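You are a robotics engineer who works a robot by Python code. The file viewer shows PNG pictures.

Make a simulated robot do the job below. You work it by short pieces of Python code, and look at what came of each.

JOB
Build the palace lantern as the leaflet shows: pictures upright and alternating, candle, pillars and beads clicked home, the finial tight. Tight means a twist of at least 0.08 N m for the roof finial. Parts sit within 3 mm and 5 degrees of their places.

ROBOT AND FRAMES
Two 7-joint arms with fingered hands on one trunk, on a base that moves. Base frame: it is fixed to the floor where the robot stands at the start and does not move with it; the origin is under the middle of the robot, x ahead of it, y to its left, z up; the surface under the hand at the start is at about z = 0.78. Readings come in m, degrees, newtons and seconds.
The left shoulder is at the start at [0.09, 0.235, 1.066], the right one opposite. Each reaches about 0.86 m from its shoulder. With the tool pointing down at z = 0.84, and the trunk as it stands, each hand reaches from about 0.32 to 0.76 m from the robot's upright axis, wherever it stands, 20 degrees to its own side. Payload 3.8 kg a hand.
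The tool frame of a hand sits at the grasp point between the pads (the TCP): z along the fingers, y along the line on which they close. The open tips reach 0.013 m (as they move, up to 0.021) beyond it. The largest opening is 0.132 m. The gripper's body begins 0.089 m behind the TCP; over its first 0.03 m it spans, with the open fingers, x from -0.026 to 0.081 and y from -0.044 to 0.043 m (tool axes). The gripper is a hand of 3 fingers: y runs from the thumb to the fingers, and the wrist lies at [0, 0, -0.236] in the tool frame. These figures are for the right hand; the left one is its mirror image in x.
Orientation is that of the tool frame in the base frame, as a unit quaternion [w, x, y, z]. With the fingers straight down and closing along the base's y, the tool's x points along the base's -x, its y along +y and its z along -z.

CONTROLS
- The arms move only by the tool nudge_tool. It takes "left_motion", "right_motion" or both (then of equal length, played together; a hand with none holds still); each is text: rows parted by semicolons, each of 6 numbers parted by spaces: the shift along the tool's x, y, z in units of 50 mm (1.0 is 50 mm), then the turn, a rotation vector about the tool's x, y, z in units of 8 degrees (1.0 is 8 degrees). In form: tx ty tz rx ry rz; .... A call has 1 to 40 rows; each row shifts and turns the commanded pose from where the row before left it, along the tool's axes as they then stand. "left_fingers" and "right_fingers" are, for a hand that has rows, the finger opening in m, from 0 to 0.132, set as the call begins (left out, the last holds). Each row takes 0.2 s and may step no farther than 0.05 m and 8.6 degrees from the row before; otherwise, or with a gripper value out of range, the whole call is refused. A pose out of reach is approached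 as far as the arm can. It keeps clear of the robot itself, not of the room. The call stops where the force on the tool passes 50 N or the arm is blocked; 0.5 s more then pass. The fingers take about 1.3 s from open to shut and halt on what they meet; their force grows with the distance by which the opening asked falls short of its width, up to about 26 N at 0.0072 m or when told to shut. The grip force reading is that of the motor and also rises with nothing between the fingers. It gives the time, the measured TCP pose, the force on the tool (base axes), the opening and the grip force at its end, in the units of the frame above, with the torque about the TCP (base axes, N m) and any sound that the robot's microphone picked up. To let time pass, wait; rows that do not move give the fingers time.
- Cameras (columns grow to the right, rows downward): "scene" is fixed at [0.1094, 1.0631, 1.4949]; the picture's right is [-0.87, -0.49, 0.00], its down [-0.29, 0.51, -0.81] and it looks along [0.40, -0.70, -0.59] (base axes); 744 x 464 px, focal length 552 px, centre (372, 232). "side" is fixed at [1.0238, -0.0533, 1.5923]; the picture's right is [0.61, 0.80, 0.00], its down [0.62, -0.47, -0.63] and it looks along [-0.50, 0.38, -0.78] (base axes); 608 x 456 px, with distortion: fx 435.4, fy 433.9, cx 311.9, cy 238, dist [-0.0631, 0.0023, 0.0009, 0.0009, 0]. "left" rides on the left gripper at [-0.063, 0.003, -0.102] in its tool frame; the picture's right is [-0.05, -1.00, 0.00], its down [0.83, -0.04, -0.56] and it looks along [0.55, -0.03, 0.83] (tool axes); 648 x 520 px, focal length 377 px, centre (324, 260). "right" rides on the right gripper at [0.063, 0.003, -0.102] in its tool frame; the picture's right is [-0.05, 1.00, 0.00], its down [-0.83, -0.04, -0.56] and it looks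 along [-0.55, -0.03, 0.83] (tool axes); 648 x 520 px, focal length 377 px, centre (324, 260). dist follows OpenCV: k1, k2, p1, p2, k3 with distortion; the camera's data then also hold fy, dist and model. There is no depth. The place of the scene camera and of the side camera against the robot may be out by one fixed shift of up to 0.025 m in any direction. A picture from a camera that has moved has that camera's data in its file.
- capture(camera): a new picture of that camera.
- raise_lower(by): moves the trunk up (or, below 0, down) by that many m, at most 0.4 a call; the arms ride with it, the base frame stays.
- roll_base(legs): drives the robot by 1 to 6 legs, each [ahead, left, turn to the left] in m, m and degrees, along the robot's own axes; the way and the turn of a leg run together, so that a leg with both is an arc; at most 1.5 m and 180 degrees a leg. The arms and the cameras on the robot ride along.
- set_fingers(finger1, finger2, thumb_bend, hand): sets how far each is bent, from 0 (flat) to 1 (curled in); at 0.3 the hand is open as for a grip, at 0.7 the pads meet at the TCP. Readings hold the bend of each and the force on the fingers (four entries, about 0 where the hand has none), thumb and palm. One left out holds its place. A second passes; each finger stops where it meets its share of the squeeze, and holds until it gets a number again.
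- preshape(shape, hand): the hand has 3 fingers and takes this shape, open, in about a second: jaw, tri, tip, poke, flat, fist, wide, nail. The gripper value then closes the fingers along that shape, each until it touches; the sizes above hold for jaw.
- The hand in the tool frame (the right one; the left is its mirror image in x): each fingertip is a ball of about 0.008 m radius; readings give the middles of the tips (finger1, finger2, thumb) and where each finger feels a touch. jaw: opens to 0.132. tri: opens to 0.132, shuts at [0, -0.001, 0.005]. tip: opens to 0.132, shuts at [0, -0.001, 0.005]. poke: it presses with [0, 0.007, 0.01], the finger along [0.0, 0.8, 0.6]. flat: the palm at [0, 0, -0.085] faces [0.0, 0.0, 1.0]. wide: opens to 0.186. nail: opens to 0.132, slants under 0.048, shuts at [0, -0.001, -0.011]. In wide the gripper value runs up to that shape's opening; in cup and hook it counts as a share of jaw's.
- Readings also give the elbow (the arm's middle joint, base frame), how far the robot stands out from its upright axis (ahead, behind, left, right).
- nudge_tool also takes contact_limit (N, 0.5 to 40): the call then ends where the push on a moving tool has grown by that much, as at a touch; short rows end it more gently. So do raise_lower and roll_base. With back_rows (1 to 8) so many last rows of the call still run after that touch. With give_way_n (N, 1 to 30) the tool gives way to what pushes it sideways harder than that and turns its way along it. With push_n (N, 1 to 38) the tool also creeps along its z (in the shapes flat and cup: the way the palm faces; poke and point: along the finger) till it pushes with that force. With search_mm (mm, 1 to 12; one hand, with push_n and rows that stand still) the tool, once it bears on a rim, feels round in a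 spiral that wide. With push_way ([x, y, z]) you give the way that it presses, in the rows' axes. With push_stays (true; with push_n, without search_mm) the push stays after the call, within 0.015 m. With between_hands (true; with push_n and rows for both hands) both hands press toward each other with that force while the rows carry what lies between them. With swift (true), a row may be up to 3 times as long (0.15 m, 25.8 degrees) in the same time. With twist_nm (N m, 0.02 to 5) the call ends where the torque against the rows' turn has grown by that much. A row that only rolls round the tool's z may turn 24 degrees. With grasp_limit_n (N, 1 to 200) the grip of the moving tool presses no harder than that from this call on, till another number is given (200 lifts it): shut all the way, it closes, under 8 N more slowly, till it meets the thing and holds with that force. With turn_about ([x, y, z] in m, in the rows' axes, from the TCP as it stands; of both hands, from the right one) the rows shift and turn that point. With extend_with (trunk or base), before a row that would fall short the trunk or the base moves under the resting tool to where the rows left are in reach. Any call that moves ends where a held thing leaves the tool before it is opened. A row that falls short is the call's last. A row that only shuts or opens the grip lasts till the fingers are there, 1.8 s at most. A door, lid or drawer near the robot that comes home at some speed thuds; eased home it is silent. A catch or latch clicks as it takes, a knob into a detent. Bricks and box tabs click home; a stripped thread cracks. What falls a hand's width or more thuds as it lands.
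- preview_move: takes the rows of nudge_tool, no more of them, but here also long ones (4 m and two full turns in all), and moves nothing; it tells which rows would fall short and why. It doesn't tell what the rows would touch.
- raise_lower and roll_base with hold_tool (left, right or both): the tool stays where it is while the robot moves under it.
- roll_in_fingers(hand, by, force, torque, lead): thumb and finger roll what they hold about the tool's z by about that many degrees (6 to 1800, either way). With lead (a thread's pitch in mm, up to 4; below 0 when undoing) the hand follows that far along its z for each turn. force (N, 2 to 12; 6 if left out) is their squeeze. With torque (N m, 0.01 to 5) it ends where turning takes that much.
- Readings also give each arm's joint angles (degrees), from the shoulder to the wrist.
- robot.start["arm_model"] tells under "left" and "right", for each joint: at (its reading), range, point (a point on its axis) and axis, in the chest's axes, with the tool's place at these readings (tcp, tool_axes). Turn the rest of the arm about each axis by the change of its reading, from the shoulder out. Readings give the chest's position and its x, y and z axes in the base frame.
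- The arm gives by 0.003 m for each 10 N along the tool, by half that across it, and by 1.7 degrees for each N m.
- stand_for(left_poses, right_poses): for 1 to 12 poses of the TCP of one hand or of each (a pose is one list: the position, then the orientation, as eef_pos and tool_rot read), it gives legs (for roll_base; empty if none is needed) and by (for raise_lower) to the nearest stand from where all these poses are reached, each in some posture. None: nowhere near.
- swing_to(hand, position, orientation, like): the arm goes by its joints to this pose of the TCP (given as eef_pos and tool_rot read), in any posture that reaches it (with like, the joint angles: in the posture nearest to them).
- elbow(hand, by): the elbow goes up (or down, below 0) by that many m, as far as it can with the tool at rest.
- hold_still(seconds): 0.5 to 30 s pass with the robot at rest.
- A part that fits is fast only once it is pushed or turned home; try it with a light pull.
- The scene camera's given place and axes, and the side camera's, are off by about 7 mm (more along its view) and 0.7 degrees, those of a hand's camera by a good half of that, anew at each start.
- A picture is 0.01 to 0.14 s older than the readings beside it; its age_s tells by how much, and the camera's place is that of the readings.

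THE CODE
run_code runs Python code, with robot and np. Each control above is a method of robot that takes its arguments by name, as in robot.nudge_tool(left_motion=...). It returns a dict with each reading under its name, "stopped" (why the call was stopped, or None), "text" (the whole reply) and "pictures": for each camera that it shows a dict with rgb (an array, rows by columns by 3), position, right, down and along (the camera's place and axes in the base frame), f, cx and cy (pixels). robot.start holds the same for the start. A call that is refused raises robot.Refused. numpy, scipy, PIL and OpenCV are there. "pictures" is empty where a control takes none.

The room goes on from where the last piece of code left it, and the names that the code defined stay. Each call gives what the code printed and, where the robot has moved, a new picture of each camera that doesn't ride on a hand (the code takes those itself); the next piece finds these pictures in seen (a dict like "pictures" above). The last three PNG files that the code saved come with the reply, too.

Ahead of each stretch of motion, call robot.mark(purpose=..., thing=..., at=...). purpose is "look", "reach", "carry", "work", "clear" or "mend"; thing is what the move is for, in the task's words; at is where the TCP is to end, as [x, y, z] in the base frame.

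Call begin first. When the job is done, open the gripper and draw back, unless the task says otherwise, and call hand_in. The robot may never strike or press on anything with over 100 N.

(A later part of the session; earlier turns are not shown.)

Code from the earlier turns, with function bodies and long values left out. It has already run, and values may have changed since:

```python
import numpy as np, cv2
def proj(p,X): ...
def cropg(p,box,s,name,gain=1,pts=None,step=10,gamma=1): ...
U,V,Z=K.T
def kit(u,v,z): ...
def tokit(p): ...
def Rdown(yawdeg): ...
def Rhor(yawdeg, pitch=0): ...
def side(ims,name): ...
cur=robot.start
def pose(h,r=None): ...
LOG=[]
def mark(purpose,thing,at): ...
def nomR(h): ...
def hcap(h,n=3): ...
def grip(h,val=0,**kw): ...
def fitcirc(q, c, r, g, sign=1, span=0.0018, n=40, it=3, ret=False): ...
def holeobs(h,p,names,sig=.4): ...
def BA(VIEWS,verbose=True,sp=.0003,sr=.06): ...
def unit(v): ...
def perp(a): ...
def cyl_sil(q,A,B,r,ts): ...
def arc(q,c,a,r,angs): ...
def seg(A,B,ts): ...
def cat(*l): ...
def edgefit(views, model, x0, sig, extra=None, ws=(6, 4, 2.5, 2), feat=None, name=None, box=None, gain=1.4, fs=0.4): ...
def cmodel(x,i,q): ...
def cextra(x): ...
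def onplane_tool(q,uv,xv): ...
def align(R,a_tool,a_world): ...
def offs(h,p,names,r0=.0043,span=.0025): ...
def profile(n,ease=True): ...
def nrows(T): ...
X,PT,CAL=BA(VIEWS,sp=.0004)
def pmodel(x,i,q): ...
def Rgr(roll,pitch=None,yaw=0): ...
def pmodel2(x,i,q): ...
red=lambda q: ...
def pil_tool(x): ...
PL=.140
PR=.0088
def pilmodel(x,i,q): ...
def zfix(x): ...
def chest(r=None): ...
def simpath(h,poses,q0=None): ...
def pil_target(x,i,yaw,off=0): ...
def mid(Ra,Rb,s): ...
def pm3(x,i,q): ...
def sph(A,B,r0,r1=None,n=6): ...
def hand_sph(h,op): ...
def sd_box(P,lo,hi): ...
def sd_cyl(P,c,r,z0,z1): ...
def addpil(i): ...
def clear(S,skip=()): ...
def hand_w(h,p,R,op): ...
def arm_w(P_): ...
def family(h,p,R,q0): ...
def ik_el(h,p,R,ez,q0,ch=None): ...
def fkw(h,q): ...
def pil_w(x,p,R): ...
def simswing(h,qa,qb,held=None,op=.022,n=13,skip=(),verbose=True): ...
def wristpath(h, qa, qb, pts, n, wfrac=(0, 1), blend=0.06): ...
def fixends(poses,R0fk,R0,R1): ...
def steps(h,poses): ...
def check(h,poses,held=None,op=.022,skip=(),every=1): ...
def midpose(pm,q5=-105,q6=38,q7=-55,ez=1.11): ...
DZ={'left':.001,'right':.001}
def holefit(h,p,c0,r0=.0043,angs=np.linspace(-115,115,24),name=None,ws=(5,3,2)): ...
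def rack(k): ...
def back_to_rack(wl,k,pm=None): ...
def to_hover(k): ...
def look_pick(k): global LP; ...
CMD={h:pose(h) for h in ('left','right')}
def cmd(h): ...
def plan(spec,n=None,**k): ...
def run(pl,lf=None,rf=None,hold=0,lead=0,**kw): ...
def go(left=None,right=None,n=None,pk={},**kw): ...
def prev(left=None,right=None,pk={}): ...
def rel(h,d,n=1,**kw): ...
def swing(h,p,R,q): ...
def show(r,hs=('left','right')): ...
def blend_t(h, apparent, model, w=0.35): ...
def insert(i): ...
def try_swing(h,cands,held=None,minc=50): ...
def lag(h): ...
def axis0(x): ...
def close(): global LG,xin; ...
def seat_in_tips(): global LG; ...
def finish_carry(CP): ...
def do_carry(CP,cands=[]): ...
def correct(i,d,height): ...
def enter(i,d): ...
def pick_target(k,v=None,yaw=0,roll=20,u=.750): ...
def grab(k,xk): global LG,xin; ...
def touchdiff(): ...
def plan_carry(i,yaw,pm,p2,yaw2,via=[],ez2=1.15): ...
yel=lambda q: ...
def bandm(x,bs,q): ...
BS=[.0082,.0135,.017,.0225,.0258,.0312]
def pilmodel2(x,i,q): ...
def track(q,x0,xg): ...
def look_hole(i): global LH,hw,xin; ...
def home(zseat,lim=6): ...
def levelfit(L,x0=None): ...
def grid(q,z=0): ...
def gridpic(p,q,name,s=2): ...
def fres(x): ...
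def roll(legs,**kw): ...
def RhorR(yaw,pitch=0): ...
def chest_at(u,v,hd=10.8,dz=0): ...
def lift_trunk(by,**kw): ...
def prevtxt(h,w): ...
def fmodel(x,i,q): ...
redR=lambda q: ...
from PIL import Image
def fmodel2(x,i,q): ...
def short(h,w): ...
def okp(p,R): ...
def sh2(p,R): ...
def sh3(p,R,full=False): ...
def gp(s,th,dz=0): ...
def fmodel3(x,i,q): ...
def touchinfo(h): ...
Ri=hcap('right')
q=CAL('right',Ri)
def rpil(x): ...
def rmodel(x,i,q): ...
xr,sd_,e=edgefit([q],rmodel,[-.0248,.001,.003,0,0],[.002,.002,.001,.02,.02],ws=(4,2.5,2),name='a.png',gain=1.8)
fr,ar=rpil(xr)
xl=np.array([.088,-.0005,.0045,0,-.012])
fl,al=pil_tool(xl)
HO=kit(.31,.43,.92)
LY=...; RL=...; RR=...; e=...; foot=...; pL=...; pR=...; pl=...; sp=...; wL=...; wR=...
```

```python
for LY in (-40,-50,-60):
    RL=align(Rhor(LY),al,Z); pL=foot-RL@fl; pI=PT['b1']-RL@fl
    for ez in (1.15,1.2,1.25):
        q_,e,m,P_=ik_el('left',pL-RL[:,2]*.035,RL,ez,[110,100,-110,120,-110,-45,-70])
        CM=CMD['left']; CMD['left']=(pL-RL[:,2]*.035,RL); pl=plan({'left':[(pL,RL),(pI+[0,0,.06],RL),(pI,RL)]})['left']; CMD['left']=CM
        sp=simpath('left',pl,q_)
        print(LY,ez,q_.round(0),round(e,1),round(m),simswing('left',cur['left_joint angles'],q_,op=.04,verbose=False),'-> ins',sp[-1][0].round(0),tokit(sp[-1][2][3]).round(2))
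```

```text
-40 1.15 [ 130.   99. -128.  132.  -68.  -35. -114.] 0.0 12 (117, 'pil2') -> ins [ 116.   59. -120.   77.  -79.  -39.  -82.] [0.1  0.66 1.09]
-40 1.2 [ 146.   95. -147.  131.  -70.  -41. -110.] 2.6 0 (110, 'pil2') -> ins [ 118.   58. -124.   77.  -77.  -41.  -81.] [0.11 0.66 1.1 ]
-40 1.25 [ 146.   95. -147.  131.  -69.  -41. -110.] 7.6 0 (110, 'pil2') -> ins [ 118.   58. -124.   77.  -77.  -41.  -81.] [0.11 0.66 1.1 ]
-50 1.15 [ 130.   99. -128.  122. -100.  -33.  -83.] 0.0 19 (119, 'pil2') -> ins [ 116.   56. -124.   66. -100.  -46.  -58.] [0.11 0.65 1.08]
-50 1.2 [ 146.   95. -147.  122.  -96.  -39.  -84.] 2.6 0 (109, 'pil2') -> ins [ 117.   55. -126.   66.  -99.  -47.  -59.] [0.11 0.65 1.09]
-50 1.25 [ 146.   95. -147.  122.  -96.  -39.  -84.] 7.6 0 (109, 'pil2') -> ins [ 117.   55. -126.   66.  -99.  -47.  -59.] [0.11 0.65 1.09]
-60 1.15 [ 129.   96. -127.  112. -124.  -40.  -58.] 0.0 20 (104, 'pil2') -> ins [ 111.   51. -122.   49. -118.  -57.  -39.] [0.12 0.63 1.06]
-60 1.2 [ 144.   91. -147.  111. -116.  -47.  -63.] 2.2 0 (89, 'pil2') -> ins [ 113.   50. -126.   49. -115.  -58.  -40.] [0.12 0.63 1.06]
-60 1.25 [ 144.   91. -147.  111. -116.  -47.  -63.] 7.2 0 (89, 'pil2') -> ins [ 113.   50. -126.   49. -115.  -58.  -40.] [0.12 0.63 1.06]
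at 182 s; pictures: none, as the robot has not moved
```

```python
LY=-52
RL=align(Rhor(LY),al,Z); pL=foot-RL@fl; pI=PT['b1']-RL@fl; pre=pL-RL[:,2]*.04
mark('mend','fallen pillar',pre)
r=try_swing('left',[(pre,RL,1.15,[130,98,-128,120,-105,-34,-78])])
if r is not None and r['stopped'] is None:
    n,t=prevtxt('right',wR); print(n,t, prevtxt('left',[(pL,RL),(pI+[0,0,.06],RL),(pI,RL)]))
    assert 'fall short' not in t
    mark('mend','fallen pillar',pR)
    r=go(right=wR); touchinfo('right')
    Lho=hcap('left'); Rho=hcap('right'); side([Image.fromarray(Lho['rgb']),Image.fromarray(Rho['rgb'])],'a.png')
```

```text
cand [0.284 0.465 0.984] [ 130.   99. -128.  121. -107.  -34.  -76.] 19 (120, 'pil2')
t 186.3 stopped: 
  left kit [0.2833 0.4641 0.9836] F [0.2, 0.2, 1.3] T [0.02, 0.01, -0.03] open 0.04 grip 0.1 q [124, 100, -121, 121, -107, -32, -76]
18 every row is in reach (8, 'every row is in reach')
t 190.6 stopped: 
  right kit [0.3111 0.4277 0.9197] F [-0.4, -0.2, 0.4] T [0.02, 0.01, -0.01] open 0.0147 grip 25.6 q [68, 25, -39, 98, 47, -19, 88]
   lag right [ 3.4 -0.8 -0.1] [-0.09  0.3  -0.05]
right open 0.0147 forces [11.5, 11.8, 0.0, 0.0, 22.8, 0.0] 
 tips [[11.4, 14.0, 4.2], [-11.8, 13.9, 4.7], [0.1, -13.0, 3.3]] 
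 touch [[11.8, 8.8, 2.3], [-12.3, 9.4, 4.0], [0.3, -8.4, 3.4]]
at 191 s; pictures: scene, side, a.png
```

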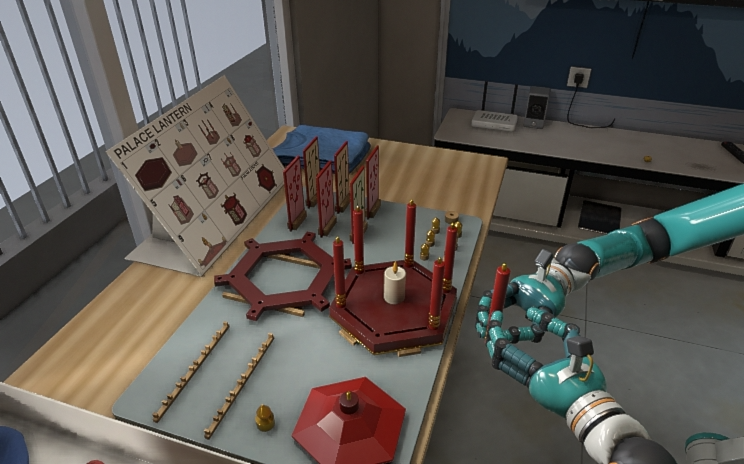

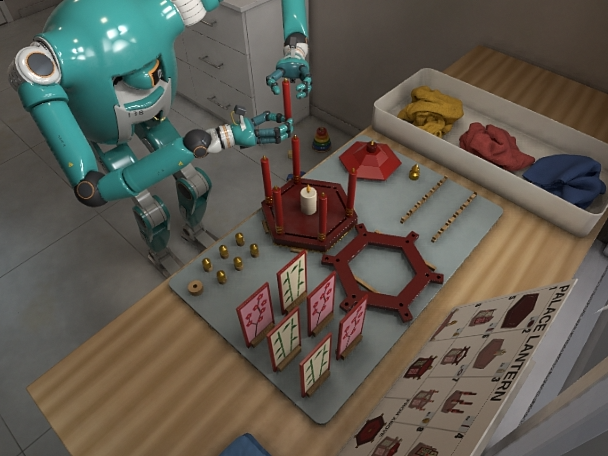

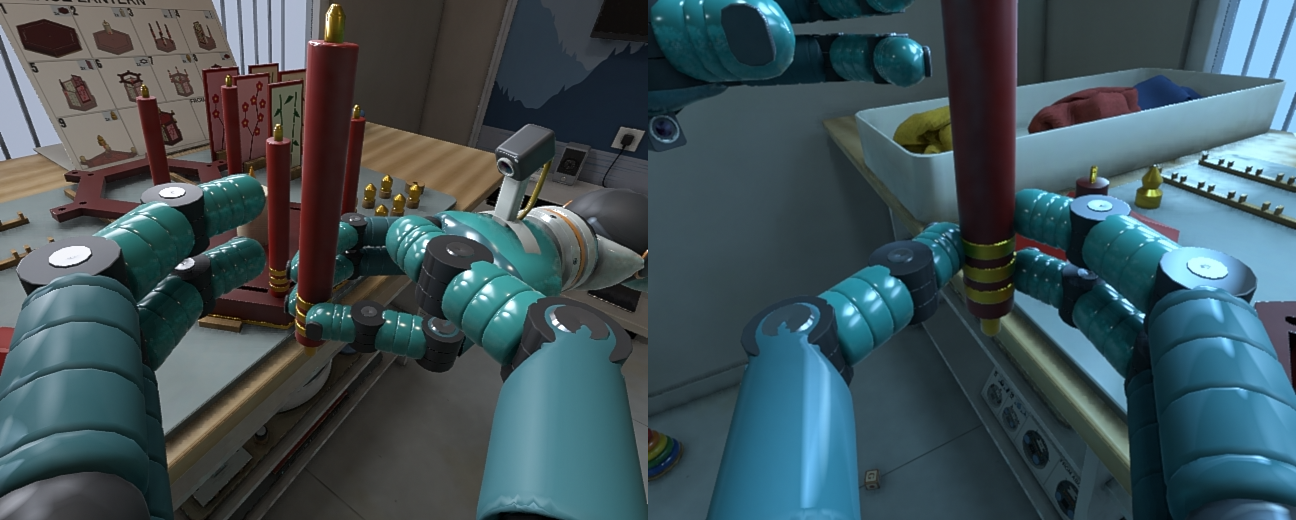

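```python
CMD['right']=pose('right')
qR_=CAL('right',Rho); qL_=CAL('left',Lho)
xr2,sd_,e=edgefit([qR_],rmodel,xr,[.001,.001,.0005,.02,.02],ws=(3,2),name='b.png',gain=1.8); print(xr2,sd_,e)
pt,Rt=pose('right'); fw=pt+Rt@xr2[:3]; aw=Rt@rpil(xr2)[1]; print(tokit(fw),tokit(aw))
def wmodel(x,i,q):
    A=x[:3]; a=unit([x[3],x[4],1]); B=A+a*PL
    if q['h']=='right': return cat(cyl_sil(q,A,B,PR,np.linspace(.38,.62,8)),cyl_sil(q,A,B,PR,[.015,.03]),*[arc(q,A+a*b,a,.0092,[-35,0,35]) for b in BS],arc(q,A+a*.0005,a,PR-.0003,[-70,-55,-40,40,55,70]))
    return cat(cyl_sil(q,A,B,PR,np.linspace(.5,.97,14)),arc(q,B-a*.0003,a,PR-.0005,[105,120,135,225,240,255]),cyl_sil(q,B,B+a*.009,.0034,[.3,.55]))
x0=np.r_[fw,aw[:2]/aw[2]]
xw,sd_,e=edgefit([qL_,qR_],wmodel,x0,[.002,.002,.002,.02,.02],ws=(6,4,2.5,2),name='a.png',gain=1.5); print(tokit(xw[:3]),xw[3:],sd_,e)
pt,Rt=pose('left')
for x in (x0,xw):
    f=Rt.T@(x[:3]-pt); at=Rt.T@unit([x[3],x[4],1]); print('axis at tips',((f-at*f[0]/at[0])*1e3).round(1),f.round(4),at.round(3))
```

```text
[-0.0247  0.0005  0.0015  0.004   0.0182] [0.0003 0.0001 0.0004 0.0021 0.0077] 0.22421884618625093
[0.3124 0.4292 0.895 ] [ 0.0086 -0.0015  1.    ]
[0.3123 0.4289 0.8956] [ 0.0068 -0.0117] [0.0001 0.0002 0.0001 0.0017 0.0021] 0.3708203391015198
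axis at tips [ 0.   1.3 46.1] [0.088  0.001  0.0463] [-1.     0.004 -0.003]
axis at tips [ 0.   0.1 46.7] [0.0874 0.0007 0.0464] [-1.    -0.007  0.003]
at 191 s; pictures: b.png, a.png
```

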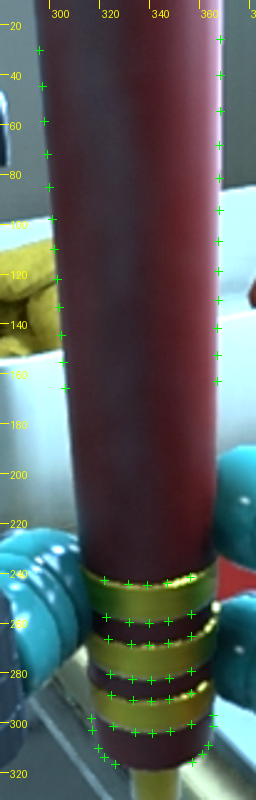

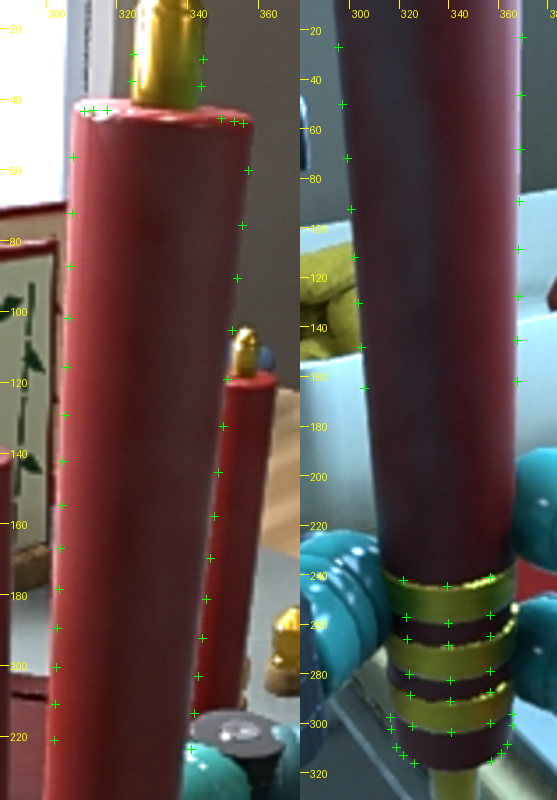

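```python
pc,Rc=cmd('left'); tg=pc+Rc@[0,.0008,.0427]
mark('mend','fallen pillar',tg)
r=go(left=[(tg,Rc,.014)],lf=.027,hold=1,contact_limit=3) if False else go(left=[(tg,Rc,.014)],lf=.027,hold=1)
touchinfo('left')
Lho2=hcap('left'); Rho2=hcap('right'); qL_=CAL('left',Lho2); qR_=CAL('right',Rho2)
xw2,sd_,e=edgefit([qL_,qR_],wmodel,xw,[.002,.002,.002,.02,.02],ws=(6,4,2.5,2),name='b.png',gain=1.5); print(tokit(xw2[:3]),xw2[3:],sd_,e)
pt,Rt=pose('left')
for x in (xw,xw2):
    f=Rt.T@(x[:3]-pt); at=Rt.T@unit([x[3],x[4],1]); print('axis at tips',((f-at*f[0]/at[0])*1e3).round(1),f.round(4),at.round(3))
tips=pt+np.array(cur['left_fingertips'])@Rt.T
side([cropg(Lho2,(0,0,648,520),1.2,None,1.3,proj(qL_,tips),step=50),cropg(Rho2,(200,0,450,200),3,None,1.6,proj(qR_,tips),step=50)],'a.png')
```

```text
t 191.9 stopped: 
  left kit [0.31   0.4323 0.9822] F [-0.7, 0.2, -0.1] T [0.04, 0.01, 0.03] open 0.027 grip 0.0 q [122, 92, -117, 118, -97, -32, -83]
   lag left [-0.6  0.9 -0.8] [-0.22 -0.05  0.05]
left open 0.027 forces [0.1, 0.0, 0.0, 0.0, 0.0, 0.1] 
 tips [[-11.7, 21.6, 4.8], [11.5, 21.5, 4.8], [0.3, -22.6, 4.7]] 
 touch []
[0.312  0.4296 0.8949] [ 0.0114 -0.0065] [0.0001 0.0002 0.0001 0.0018 0.0019] 0.4716211900867942
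axis at tips [ 0.  -0.7  5.2] [ 0.0866 -0.0001  0.0048] [-1.    -0.006  0.004]
axis at tips [0.  0.2 4.5] [0.0873 0.0001 0.0041] [-1.     0.001  0.004]
at 192 s; pictures: scene, side, b.png, a.png
```

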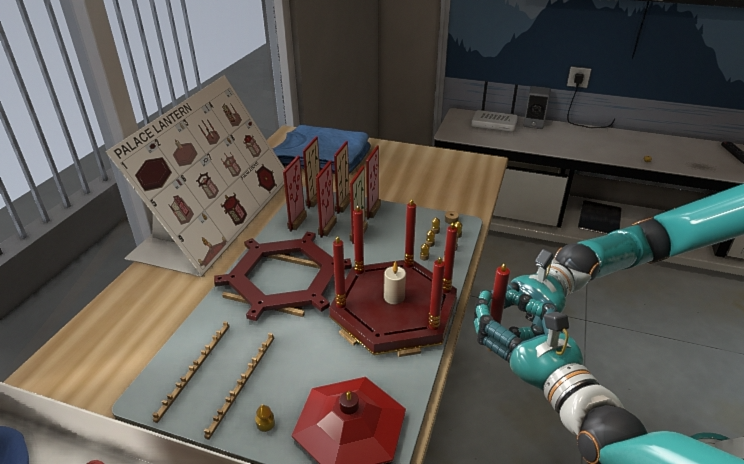

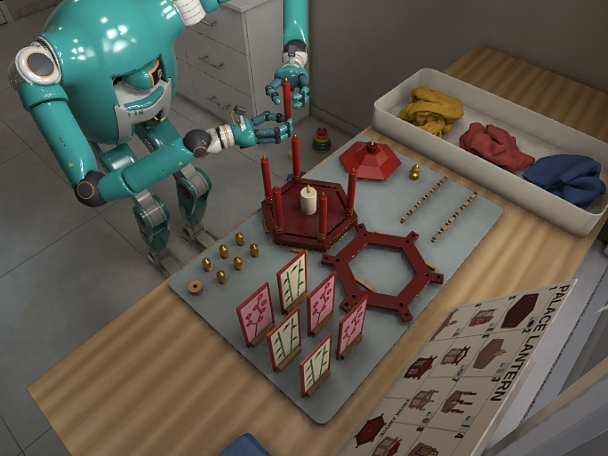

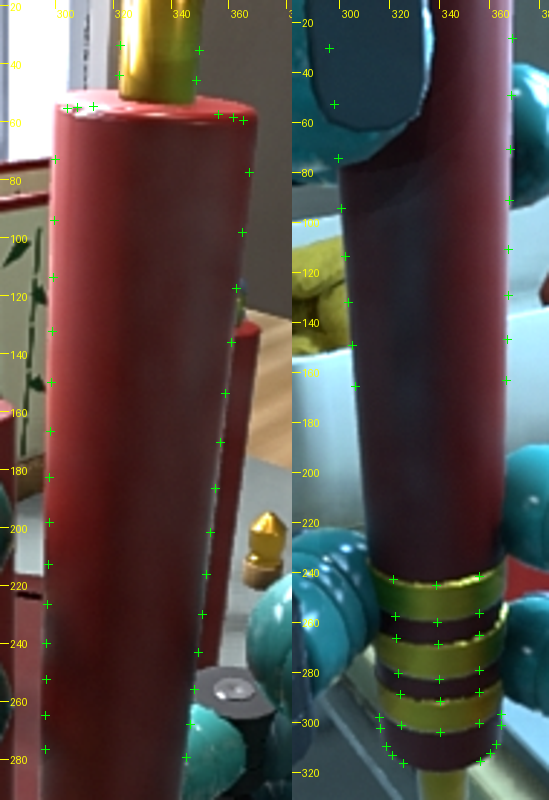

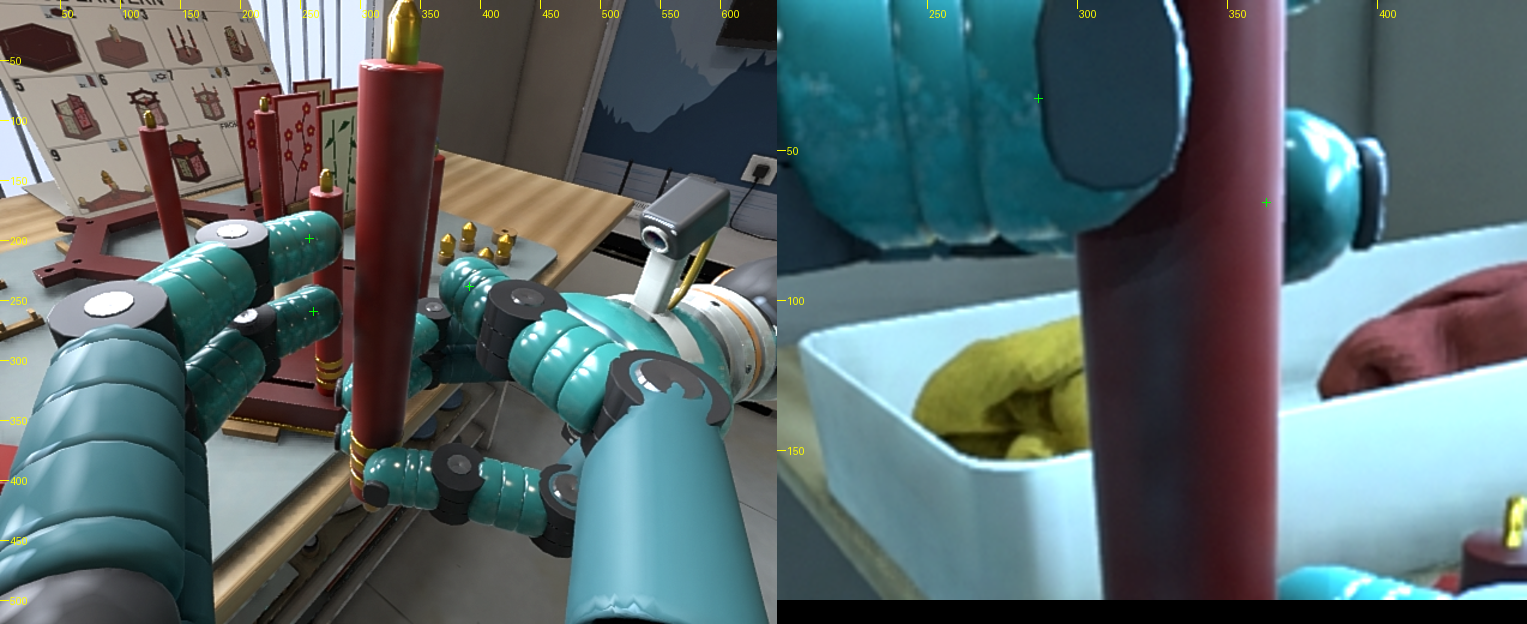

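```python
r=grip('left',0); touchinfo('left'); touchinfo('right'); print(cur['left_contact_force'],cur['right_contact_force'])
r=robot.capture(camera='left'); 
Lho3=hcap('left'); Rho3=hcap('right'); side([Image.fromarray(Lho3['rgb']),Image.fromarray(Rho3['rgb'])],'a.png')
```

```text
t 193.2 stopped: 
  left kit [0.3102 0.4323 0.9822] F [0.07, 0.13, 0.37] T [0.0, 0.0, -0.01] open 0.0142 grip 26.0 q [122, 92, -117, 118, -97, -32, -83]
left open 0.0142 forces [11.9, 12.6, 0.0, 0.1, 23.9, 0.0] 
 tips [[-12.4, 13.4, 4.7], [11.9, 14.0, 5.0], [0.0, -13.9, 3.3]] 
 touch [[-10.5, 8.8, 2.9], [11.7, 9.6, 2.2], [-0.3, -9.5, 2.1]]
right open 0.0144 forces [10.8, 12.5, 0.1, 0.0, 23.7, 0.0] 
 tips [[11.4, 14.0, 4.2], [-11.8, 12.9, 4.0], [0.3, -14.5, 3.7]] 
 touch [[10.6, 9.0, 3.1], [-12.6, 8.4, 3.9], [0.5, -9.3, 2.7]]
[0.4, -0.3, -0.4] [-1.3, 0.4, -0.8]
at 193 s; pictures: scene, side, a.png
```

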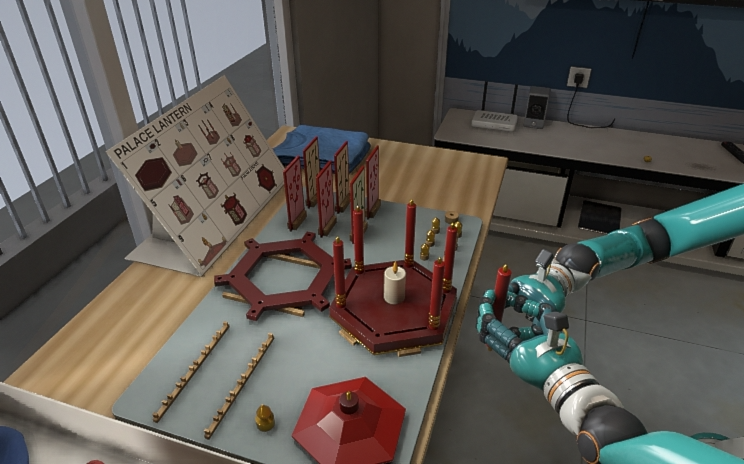

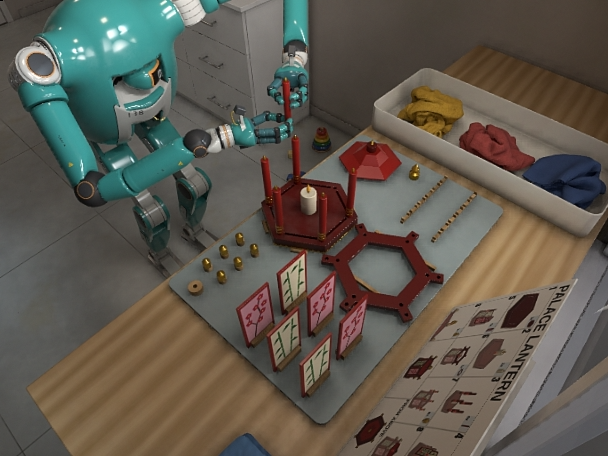

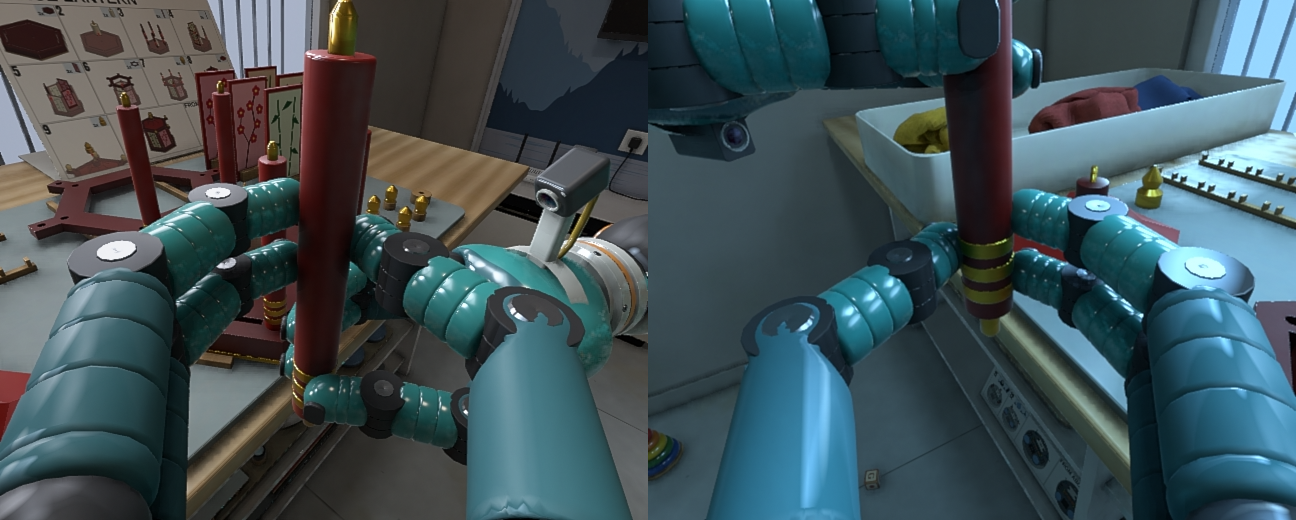

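```python
qL_=CAL('left',Lho3); qR_=CAL('right',Rho3)
def wmodel2(x,i,q):
    A=x[:3]; a=unit([x[3],x[4],1]); B=A+a*PL
    if q['h']=='right': return cat(cyl_sil(q,A,B,PR,np.linspace(.38,.52,6)),cyl_sil(q,A,B,PR,[.015,.03]),*[arc(q,A+a*b,a,.0092,[-35,0,35]) for b in BS],arc(q,A+a*.0005,a,PR-.0003,[-70,-55,-40,40,55,70]))
    return cat(cyl_sil(q,A,B,PR,np.r_[np.linspace(.82,.97,7),.3,.35]),arc(q,B-a*.0003,a,PR-.0005,[105,120,135,225,240,255]),cyl_sil(q,B,B+a*.009,.0034,[.3,.55]))
xw3,sd_,e=edgefit([qL_,qR_],wmodel2,xw2,[.002,.002,.002,.02,.02],ws=(4,2.5,2),name='b.png',gain=1.5); print(tokit(xw3[:3]),xw3[3:],sd_,e)
pt,Rt=pose('left')
f=Rt.T@(xw3[:3]-pt); at=Rt.T@unit([xw3[3],xw3[4],1]); print('axis at tips',((f-at*f[0]/at[0])*1e3).round(1),f.round(4),at.round(3))
x0=np.r_[f,at[1:]/-at[0]]
xa,sd_,e=edgefit([qL_],lambda x,i,q:wmodel2(np.r_[pt+Rt@x[:3],(lambda a:a[:2]/a[2])(Rt@pil_tool(x)[1])],0,q),x0,[.002,.002,.002,.02,.02],ws=(4,2.5,2)); print('left only',xa,axis0(xa)*1e3,sd_,e)
tips=pt+np.array(cur['left_fingertips'])@Rt.T
side([cropg(Rho3,(250,0,450,130),6,None,1.8,proj(qR_,tips),step=10)],'a.png')
for L in LOG[-6:]: print(L['time_s'],L.get('left_touch'),L.get('right_touch'))
print(robot.capture(camera='left').get('left_touch'))
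```

```text
[0.3123 0.4301 0.8946] [-0.0083 -0.0013] [0.0001 0.0002 0.0001 0.0017 0.002 ] 0.29542043776452676
axis at tips [ 0.  -0.3  2.6] [0.0876 0.0005 0.0041] [-1.    -0.009 -0.016]
left only [ 0.0869  0.0005 -0.0019 -0.0103  0.0004] [ 0.     -0.3597 -1.8984] [0.0001 0.0002 0.0023 0.002  0.0193] 0.1997094595818724
178.8 None [[0.0118, 0.01, 0.0037], [-0.0109, 0.0101, 0.0036], [0.0001, -0.0077, 0.002]]
182.2 None [[0.0115, 0.0099, 0.0047], [-0.012, 0.0107, 0.0035], [0.0003, -0.0077, 0.0018]]
186.3 None [[0.0119, 0.0091, 0.0027], [-0.0125, 0.0091, 0.004], [0.0007, -0.008, 0.0033]]
190.6 None [[0.0118, 0.0088, 0.0023], [-0.0123, 0.0094, 0.004], [0.0003, -0.0084, 0.0034]]
191.9 None [[0.0124, 0.008, 0.0033], [-0.0109, 0.0087, 0.0042], [-0.0004, -0.0089, 0.0027]]
193.2 [[-0.0105, 0.0088, 0.0029], [0.0117, 0.0096, 0.0022], [-0.0003, -0.0095, 0.0021]] [[0.0106, 0.009, 0.0031], [-0.0126, 0.0084, 0.0039], [0.0005, -0.0093, 0.0027]]
None
at 193 s; pictures: b.png, a.png
```

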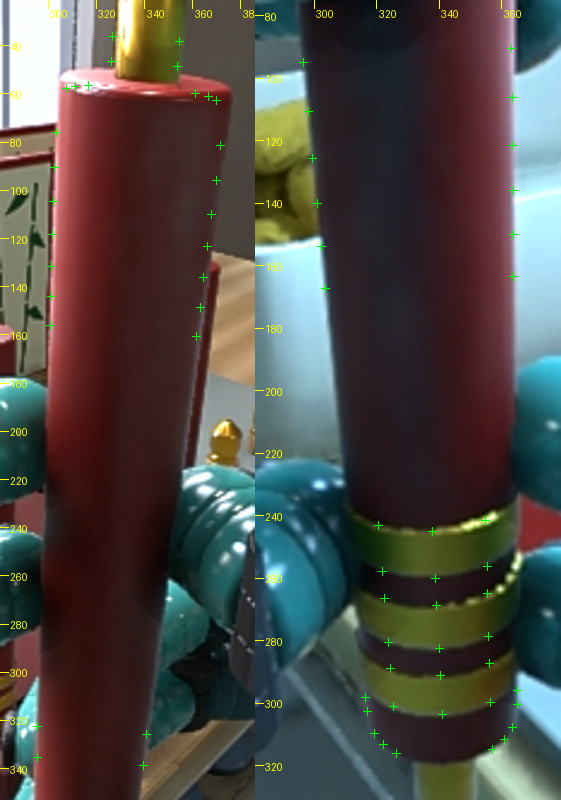

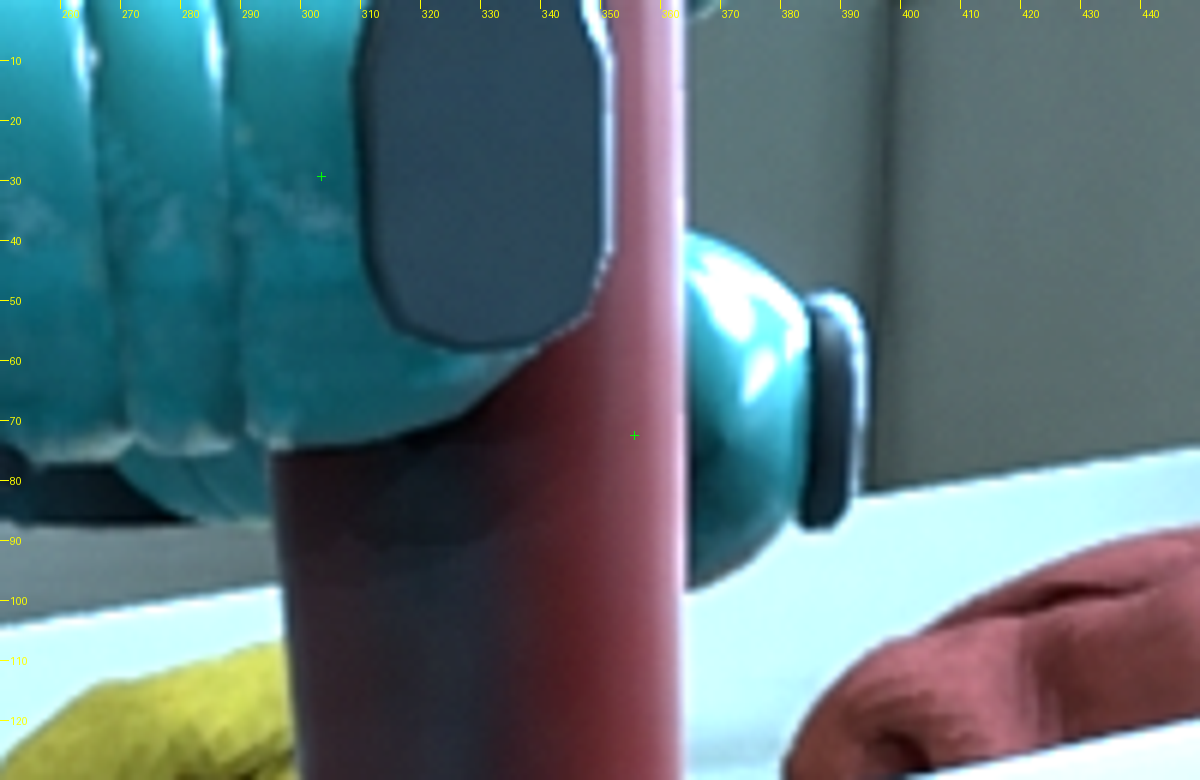

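```python
CMD['right']=pose('right'); pc,Rc=cmd('right'); tg=pc-Rc[:,2]*.045
mark('mend','fallen pillar',tg)
r=go(right=[(tg,Rc,.018)],rf=.035,lead=3); touchinfo('left')
Lho4=hcap('left'); Rho4=hcap('right'); qL_=CAL('left',Lho4); qR_=CAL('right',Rho4)
def wmodel3(x,i,q):
    A=x[:3]; a=unit([x[3],x[4],1]); B=A+a*PL
    if q['h']=='right': return cat(cyl_sil(q,A,B,PR,np.r_[np.linspace(.26,.45,7),np.linspace(.82,.9,3)]),*[arc(q,A+a*b,a,.0092,[-35,0,35]) for b in BS[2:]])
    return cat(cyl_sil(q,A,B,PR,np.r_[np.linspace(.82,.97,7),.26,.3,.35,.4,.015,.03]),arc(q,B-a*.0003,a,PR-.0005,[105,120,135,225,240,255]),cyl_sil(q,B,B+a*.009,.0034,[.3,.55]),*[arc(q,A+a*b,a,.0092,[-35,0,35]) for b in BS[::2]])
xw4,sd_,e=edgefit([qL_,qR_],wmodel3,xw3,[.002,.002,.002,.02,.02],ws=(4,2.5,2),name='b.png',gain=1.5); print(tokit(xw4[:3]),xw4[3:],sd_,e)
pt,Rt=pose('left')
f=Rt.T@(xw4[:3]-pt); at=Rt.T@unit([xw4[3],xw4[4],1]); xg=np.r_[f,at[1:]/-at[0]]; print('xg',xg,axis0(xg)*1e3)
side([Image.fromarray(Lho4['rgb']),Image.fromarray(Rho4['rgb'])],'a.png')
```

```text
t 195.8 stopped: 
  right kit [0.2908 0.3891 0.9184] F [0.6, 0.0, 0.5] T [0.0, 0.0, 0.03] open 0.0342 grip 0.0 q [63, 30, -37, 106, 48, -20, 88]
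   lag right [ 1.3  1.1 -0.6] [-0.04  0.07  0.18]
left open 0.0141 forces [12.1, 12.1, 0.0, 0.0, 23.9, 0.1] 
 tips [[-12.4, 13.4, 4.7], [11.9, 14.0, 5.0], [0.0, -13.9, 3.3]] 
 touch [[-11.1, 8.8, 3.2], [11.3, 8.6, 2.6], [0.1, -9.4, 2.2]]
[0.312  0.4296 0.8954] [-0.0296  0.0214] [0.0002 0.0002 0.0001 0.0032 0.0029] 0.48129555639649424
xg [ 0.0867  0.0001  0.0044 -0.0068 -0.0456] [ 0.     -0.4925  0.3976]
at 196 s; pictures: scene, side, b.png, a.png
```

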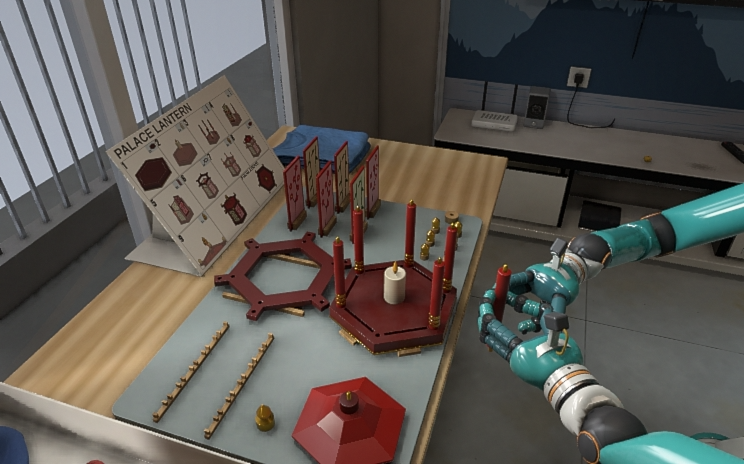

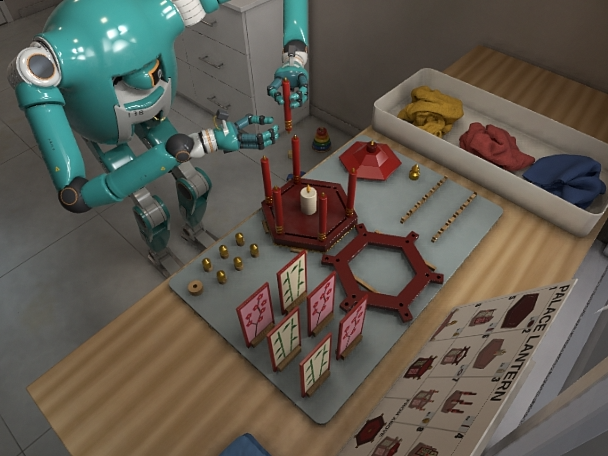

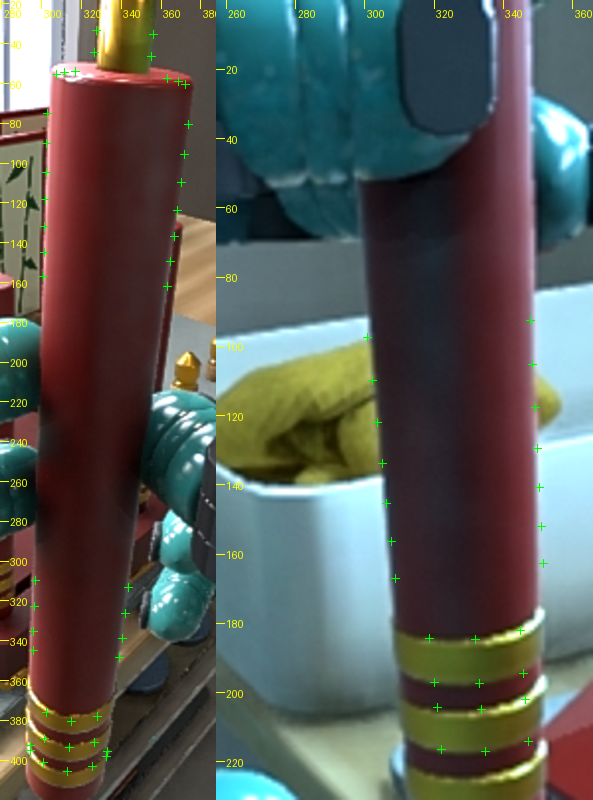

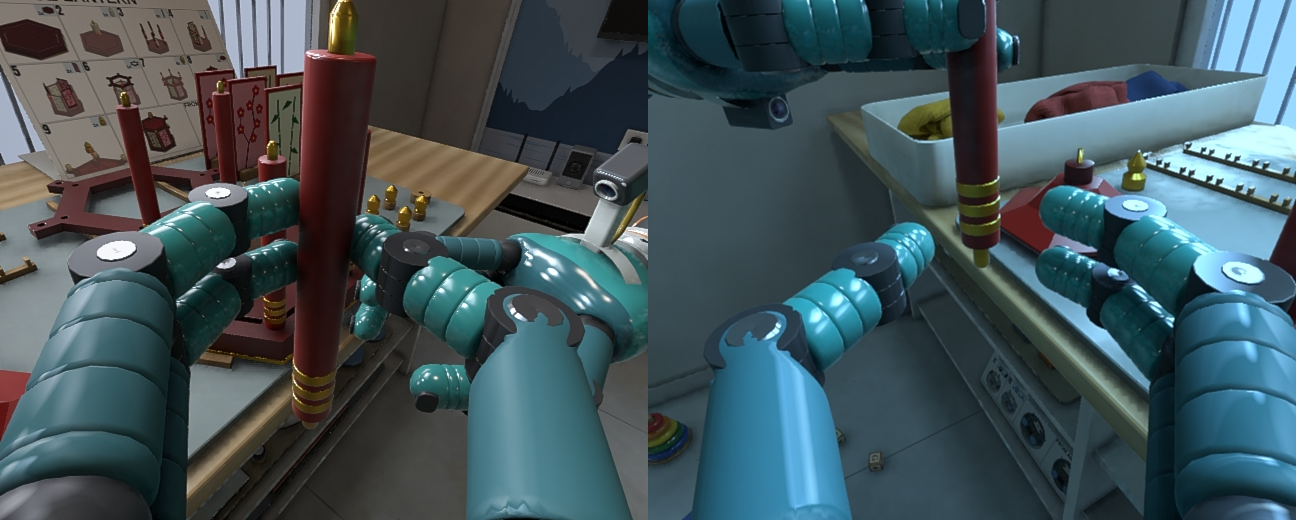

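```python
def wm4(x,i,q):
    A=x[:3]; a=unit([x[3],x[4],1]); B=A+a*PL
    return cat(cyl_sil(q,A,B,PR,np.r_[.015,.03,np.linspace(.26,.45,9)]),*[arc(q,A+a*b,a,.0092,[-35,0,35]) for b in BS],cyl_sil(q,A,B,.0092,[.075,.14,.205]),cyl_sil(q,A,A-a*.016,.0036,[.55,.7]))
x5,sd_,e=edgefit([qR_],wm4,xw3,[.002,.002,.002,.01,.01],ws=(4,2.5,2),name='b.png',gain=1.5)
pt,Rt=pose('left'); f=Rt.T@(x5[:3]-pt); at=Rt.T@unit([x5[3],x5[4],1]); x_=np.r_[f,at[1:]/-at[0]]; print('right only',x_,axis0(x_)*1e3,e)
xg=np.array([.0876,.0005,.0041,-.009,-.016])
xg2=track(qL_,xg,xg); print('tracked',xg2,axis0(xg2)*1e3)
xa,sd_,e=edgefit([qL_],pilmodel,xg,[.002,.002,.002,.02,.02],lambda x:(axis0(x)-axis0(xg))[2:]/.0001,feat=red,ws=(4,2.5,2),name='a.png'); print('red',xa,axis0(xa)*1e3,e)
```

```text
right only [ 0.0876  0.0001  0.0026  0.031  -0.0303] [ 0.      2.8227 -0.0917] 0.12793133307903692
tracked [ 0.0872  0.0003  0.0051 -0.01   -0.0273] [ 0.     -0.5945  2.7038]
red [ 0.0874  0.0008  0.0044 -0.0112 -0.0194] [ 0.     -0.2174  2.6924] 0.30293826140716296
at 196 s; pictures: b.png, a.png
```

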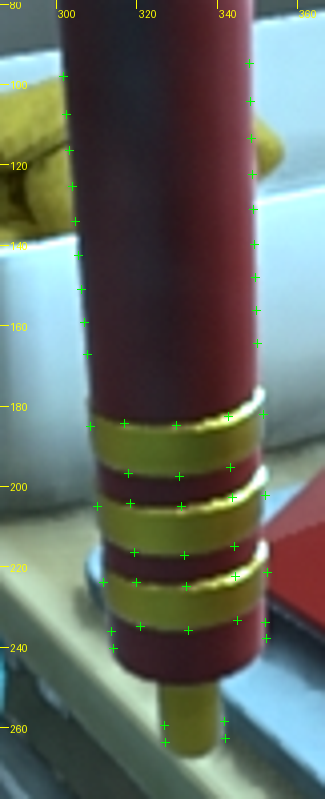

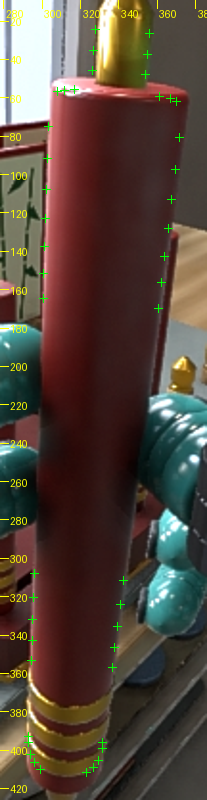

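```python
xg=xa.copy(); xg2=track(qL_,xg,xg); xin=xg.copy()
f,a=pil_tool(xg); RL=align(Rhor(LY,1),a,Z); pH=PT['b1']+[0,0,DZ['left']+.016+.005]-RL@f
wL=[(kit(.45,.425,.975),RL),(pH+[0,0,.02],RL),(pH,RL,.012)]
CMD['right']=pose('right'); pc,Rc=cmd('right')
wR=[(pc-Rc[:,2]*.09,Rc),(kit(.24,.10,1.03),Rdown(-90))]
print(prevtxt('left',wL),prevtxt('right',wR))
pl=plan({'left':wL,'right':wR})
check('left',pl['left'],lambda p,R:pil_w(xg,p,R),.015,every=2)
check('right',pl['right'],None,.035,every=2)
```

```text
(8, 'every row is in reach') (15, 'every row is in reach')
0 [0.322 0.431 0.982] [ 122.   91. -117.  115.  -99.  -32.  -80.] e0 el1.14 (98, 'pil2') (208, 'tray') (101, 'pil2')
2 [0.362 0.429 0.98 ] [ 122.   85. -117.  106. -102.  -33.  -73.] e0 el1.14 (74, 'pil2') (177, 'tray') (72, 'pil2')
4 [0.403 0.427 0.978] [ 122.   79. -118.   96. -105.  -35.  -66.] e0 el1.14 (51, 'pil2') (148, 'tray') (56, 'pil2')
6 [0.443 0.424 0.974] [ 122.   72. -119.   85. -108.  -38.  -58.] e0 el1.13 (46, 'pil2') (126, 'tray') (50, 'base')
8 [0.479 0.413 0.961] [ 120.   65. -119.   74. -109.  -41.  -53.] e0 el1.12 (44, 'pil2') (111, 'tray') (36, 'base')
10 [0.498 0.404 0.947] [ 117.   59. -119.   67. -110.  -42.  -50.] e0 el1.10 (40, 'pil2') (104, 'tray') (22, 'base')
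12 [0.5   0.404 0.936] [ 116.   58. -119.   65. -110.  -43.  -51.] e0 el1.09 (40, 'pil2') (98, 'tray') (10, 'base')
14 [0.5   0.404 0.931] [ 115.   58. -119.   65. -110.  -44.  -51.] e0 el1.09 (40, 'pil2') (95, 'tray') (6, 'base')
0 [0.279 0.367 0.918] [ 60.  34. -36. 110.  49. -20.  89.] e0 el0.83 (90, 'pil2') (204, 'table') 
2 [0.248 0.299 0.923] [ 56.  49. -33. 122.  57. -22.  90.] e0 el0.86 (120, 'pil3') (239, 'table') 
4 [0.247 0.262 0.943] [ 67.  61. -33. 124.  75. -36.  86.] e0 el0.94 (118, 'pil3') (280, 'table') 
6 [0.245 0.226 0.962] [ 79.  67. -33. 120.  91. -55.  80.] e0 el1.00 (123, 'pil3') (296, 'pil3') 
8 [0.244 0.189 0.982] [ 92.  68. -36. 113.  99. -74.  75.] e0 el1.05 (138, 'pil3') (312, 'pil3') 
10 [0.242 0.153 1.002] [104.  67. -42. 105. 103. -92.  71.] e0 el1.09 (157, 'pil3') (324, 'pil3') 
12 [0.241 0.116 1.021] [ 120.   67.  -59.   97.  107. -102.   64.] e0 el1.15 (181, 'pil3') (330, 'pil3') 
14 [0.24 0.1  1.03] [ 133.   67.  -77.   94.  112. -102.   59.] e0 el1.20 (192, 'pil3') (330, 'pil3')
at 196 s; pictures: scene, side
```

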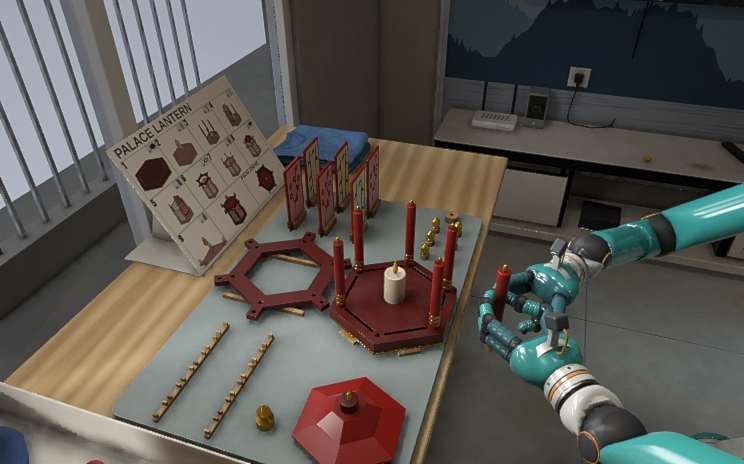

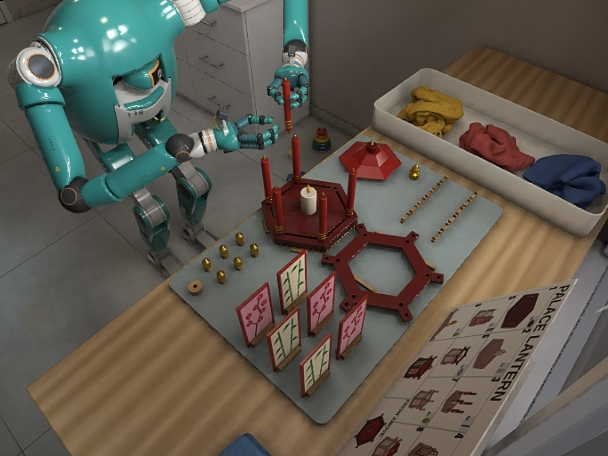

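```python
pH=pH+[0,0,.001]; wL[-1]=(pH,RL,.012)
mark('carry','pillar',pH)
r=go(left=wL,right=wR,rf=.03,hold=1); touchinfo('left')
d=look_hole(1)
```

```text
t 199.3 stopped: 
  left kit [0.4993 0.4029 0.932 ] F [0.0, -0.1, -1.6] T [0.04, -0.02, -0.01] open 0.0142 grip 25.7 q [116, 58, -119, 65, -109, -44, -51]
  right kit [0.2398 0.0985 1.0274] F [0.2, -0.5, 0.1] T [0.0, 0.01, 0.01] open 0.0305 grip 0.0 q [123, 65, -62, 94, 107, -109, 62]
   lag left [-0.2 -0.7 -0. ] [ 0.08 -0.11 -0.13]
   lag right [-0.2 -1.5 -2.6] [ 0.43  0.2  -0.34]
left open 0.0142 forces [11.6, 11.7, 0.0, 0.0, 23.4, 0.1] 
 tips [[-12.4, 13.4, 4.7], [11.9, 14.0, 5.0], [0.0, -13.9, 3.3]] 
 touch [[-10.7, 9.6, 3.3], [11.7, 9.6, 3.5], [-0.3, -8.0, 2.8]]
 hole off (kit, mm) [-0.6  -0.58  0.  ] r 4.37 e 0.12
 in hand [ 0.0875  0.0016  0.004  -0.016  -0.0152] axis [0.  0.2 2.7] peg tip - hole (kit mm) [1.08 0.91 5.85] tilt [-0.18 -0.44]
at 199 s; pictures: scene, side, a.png
```

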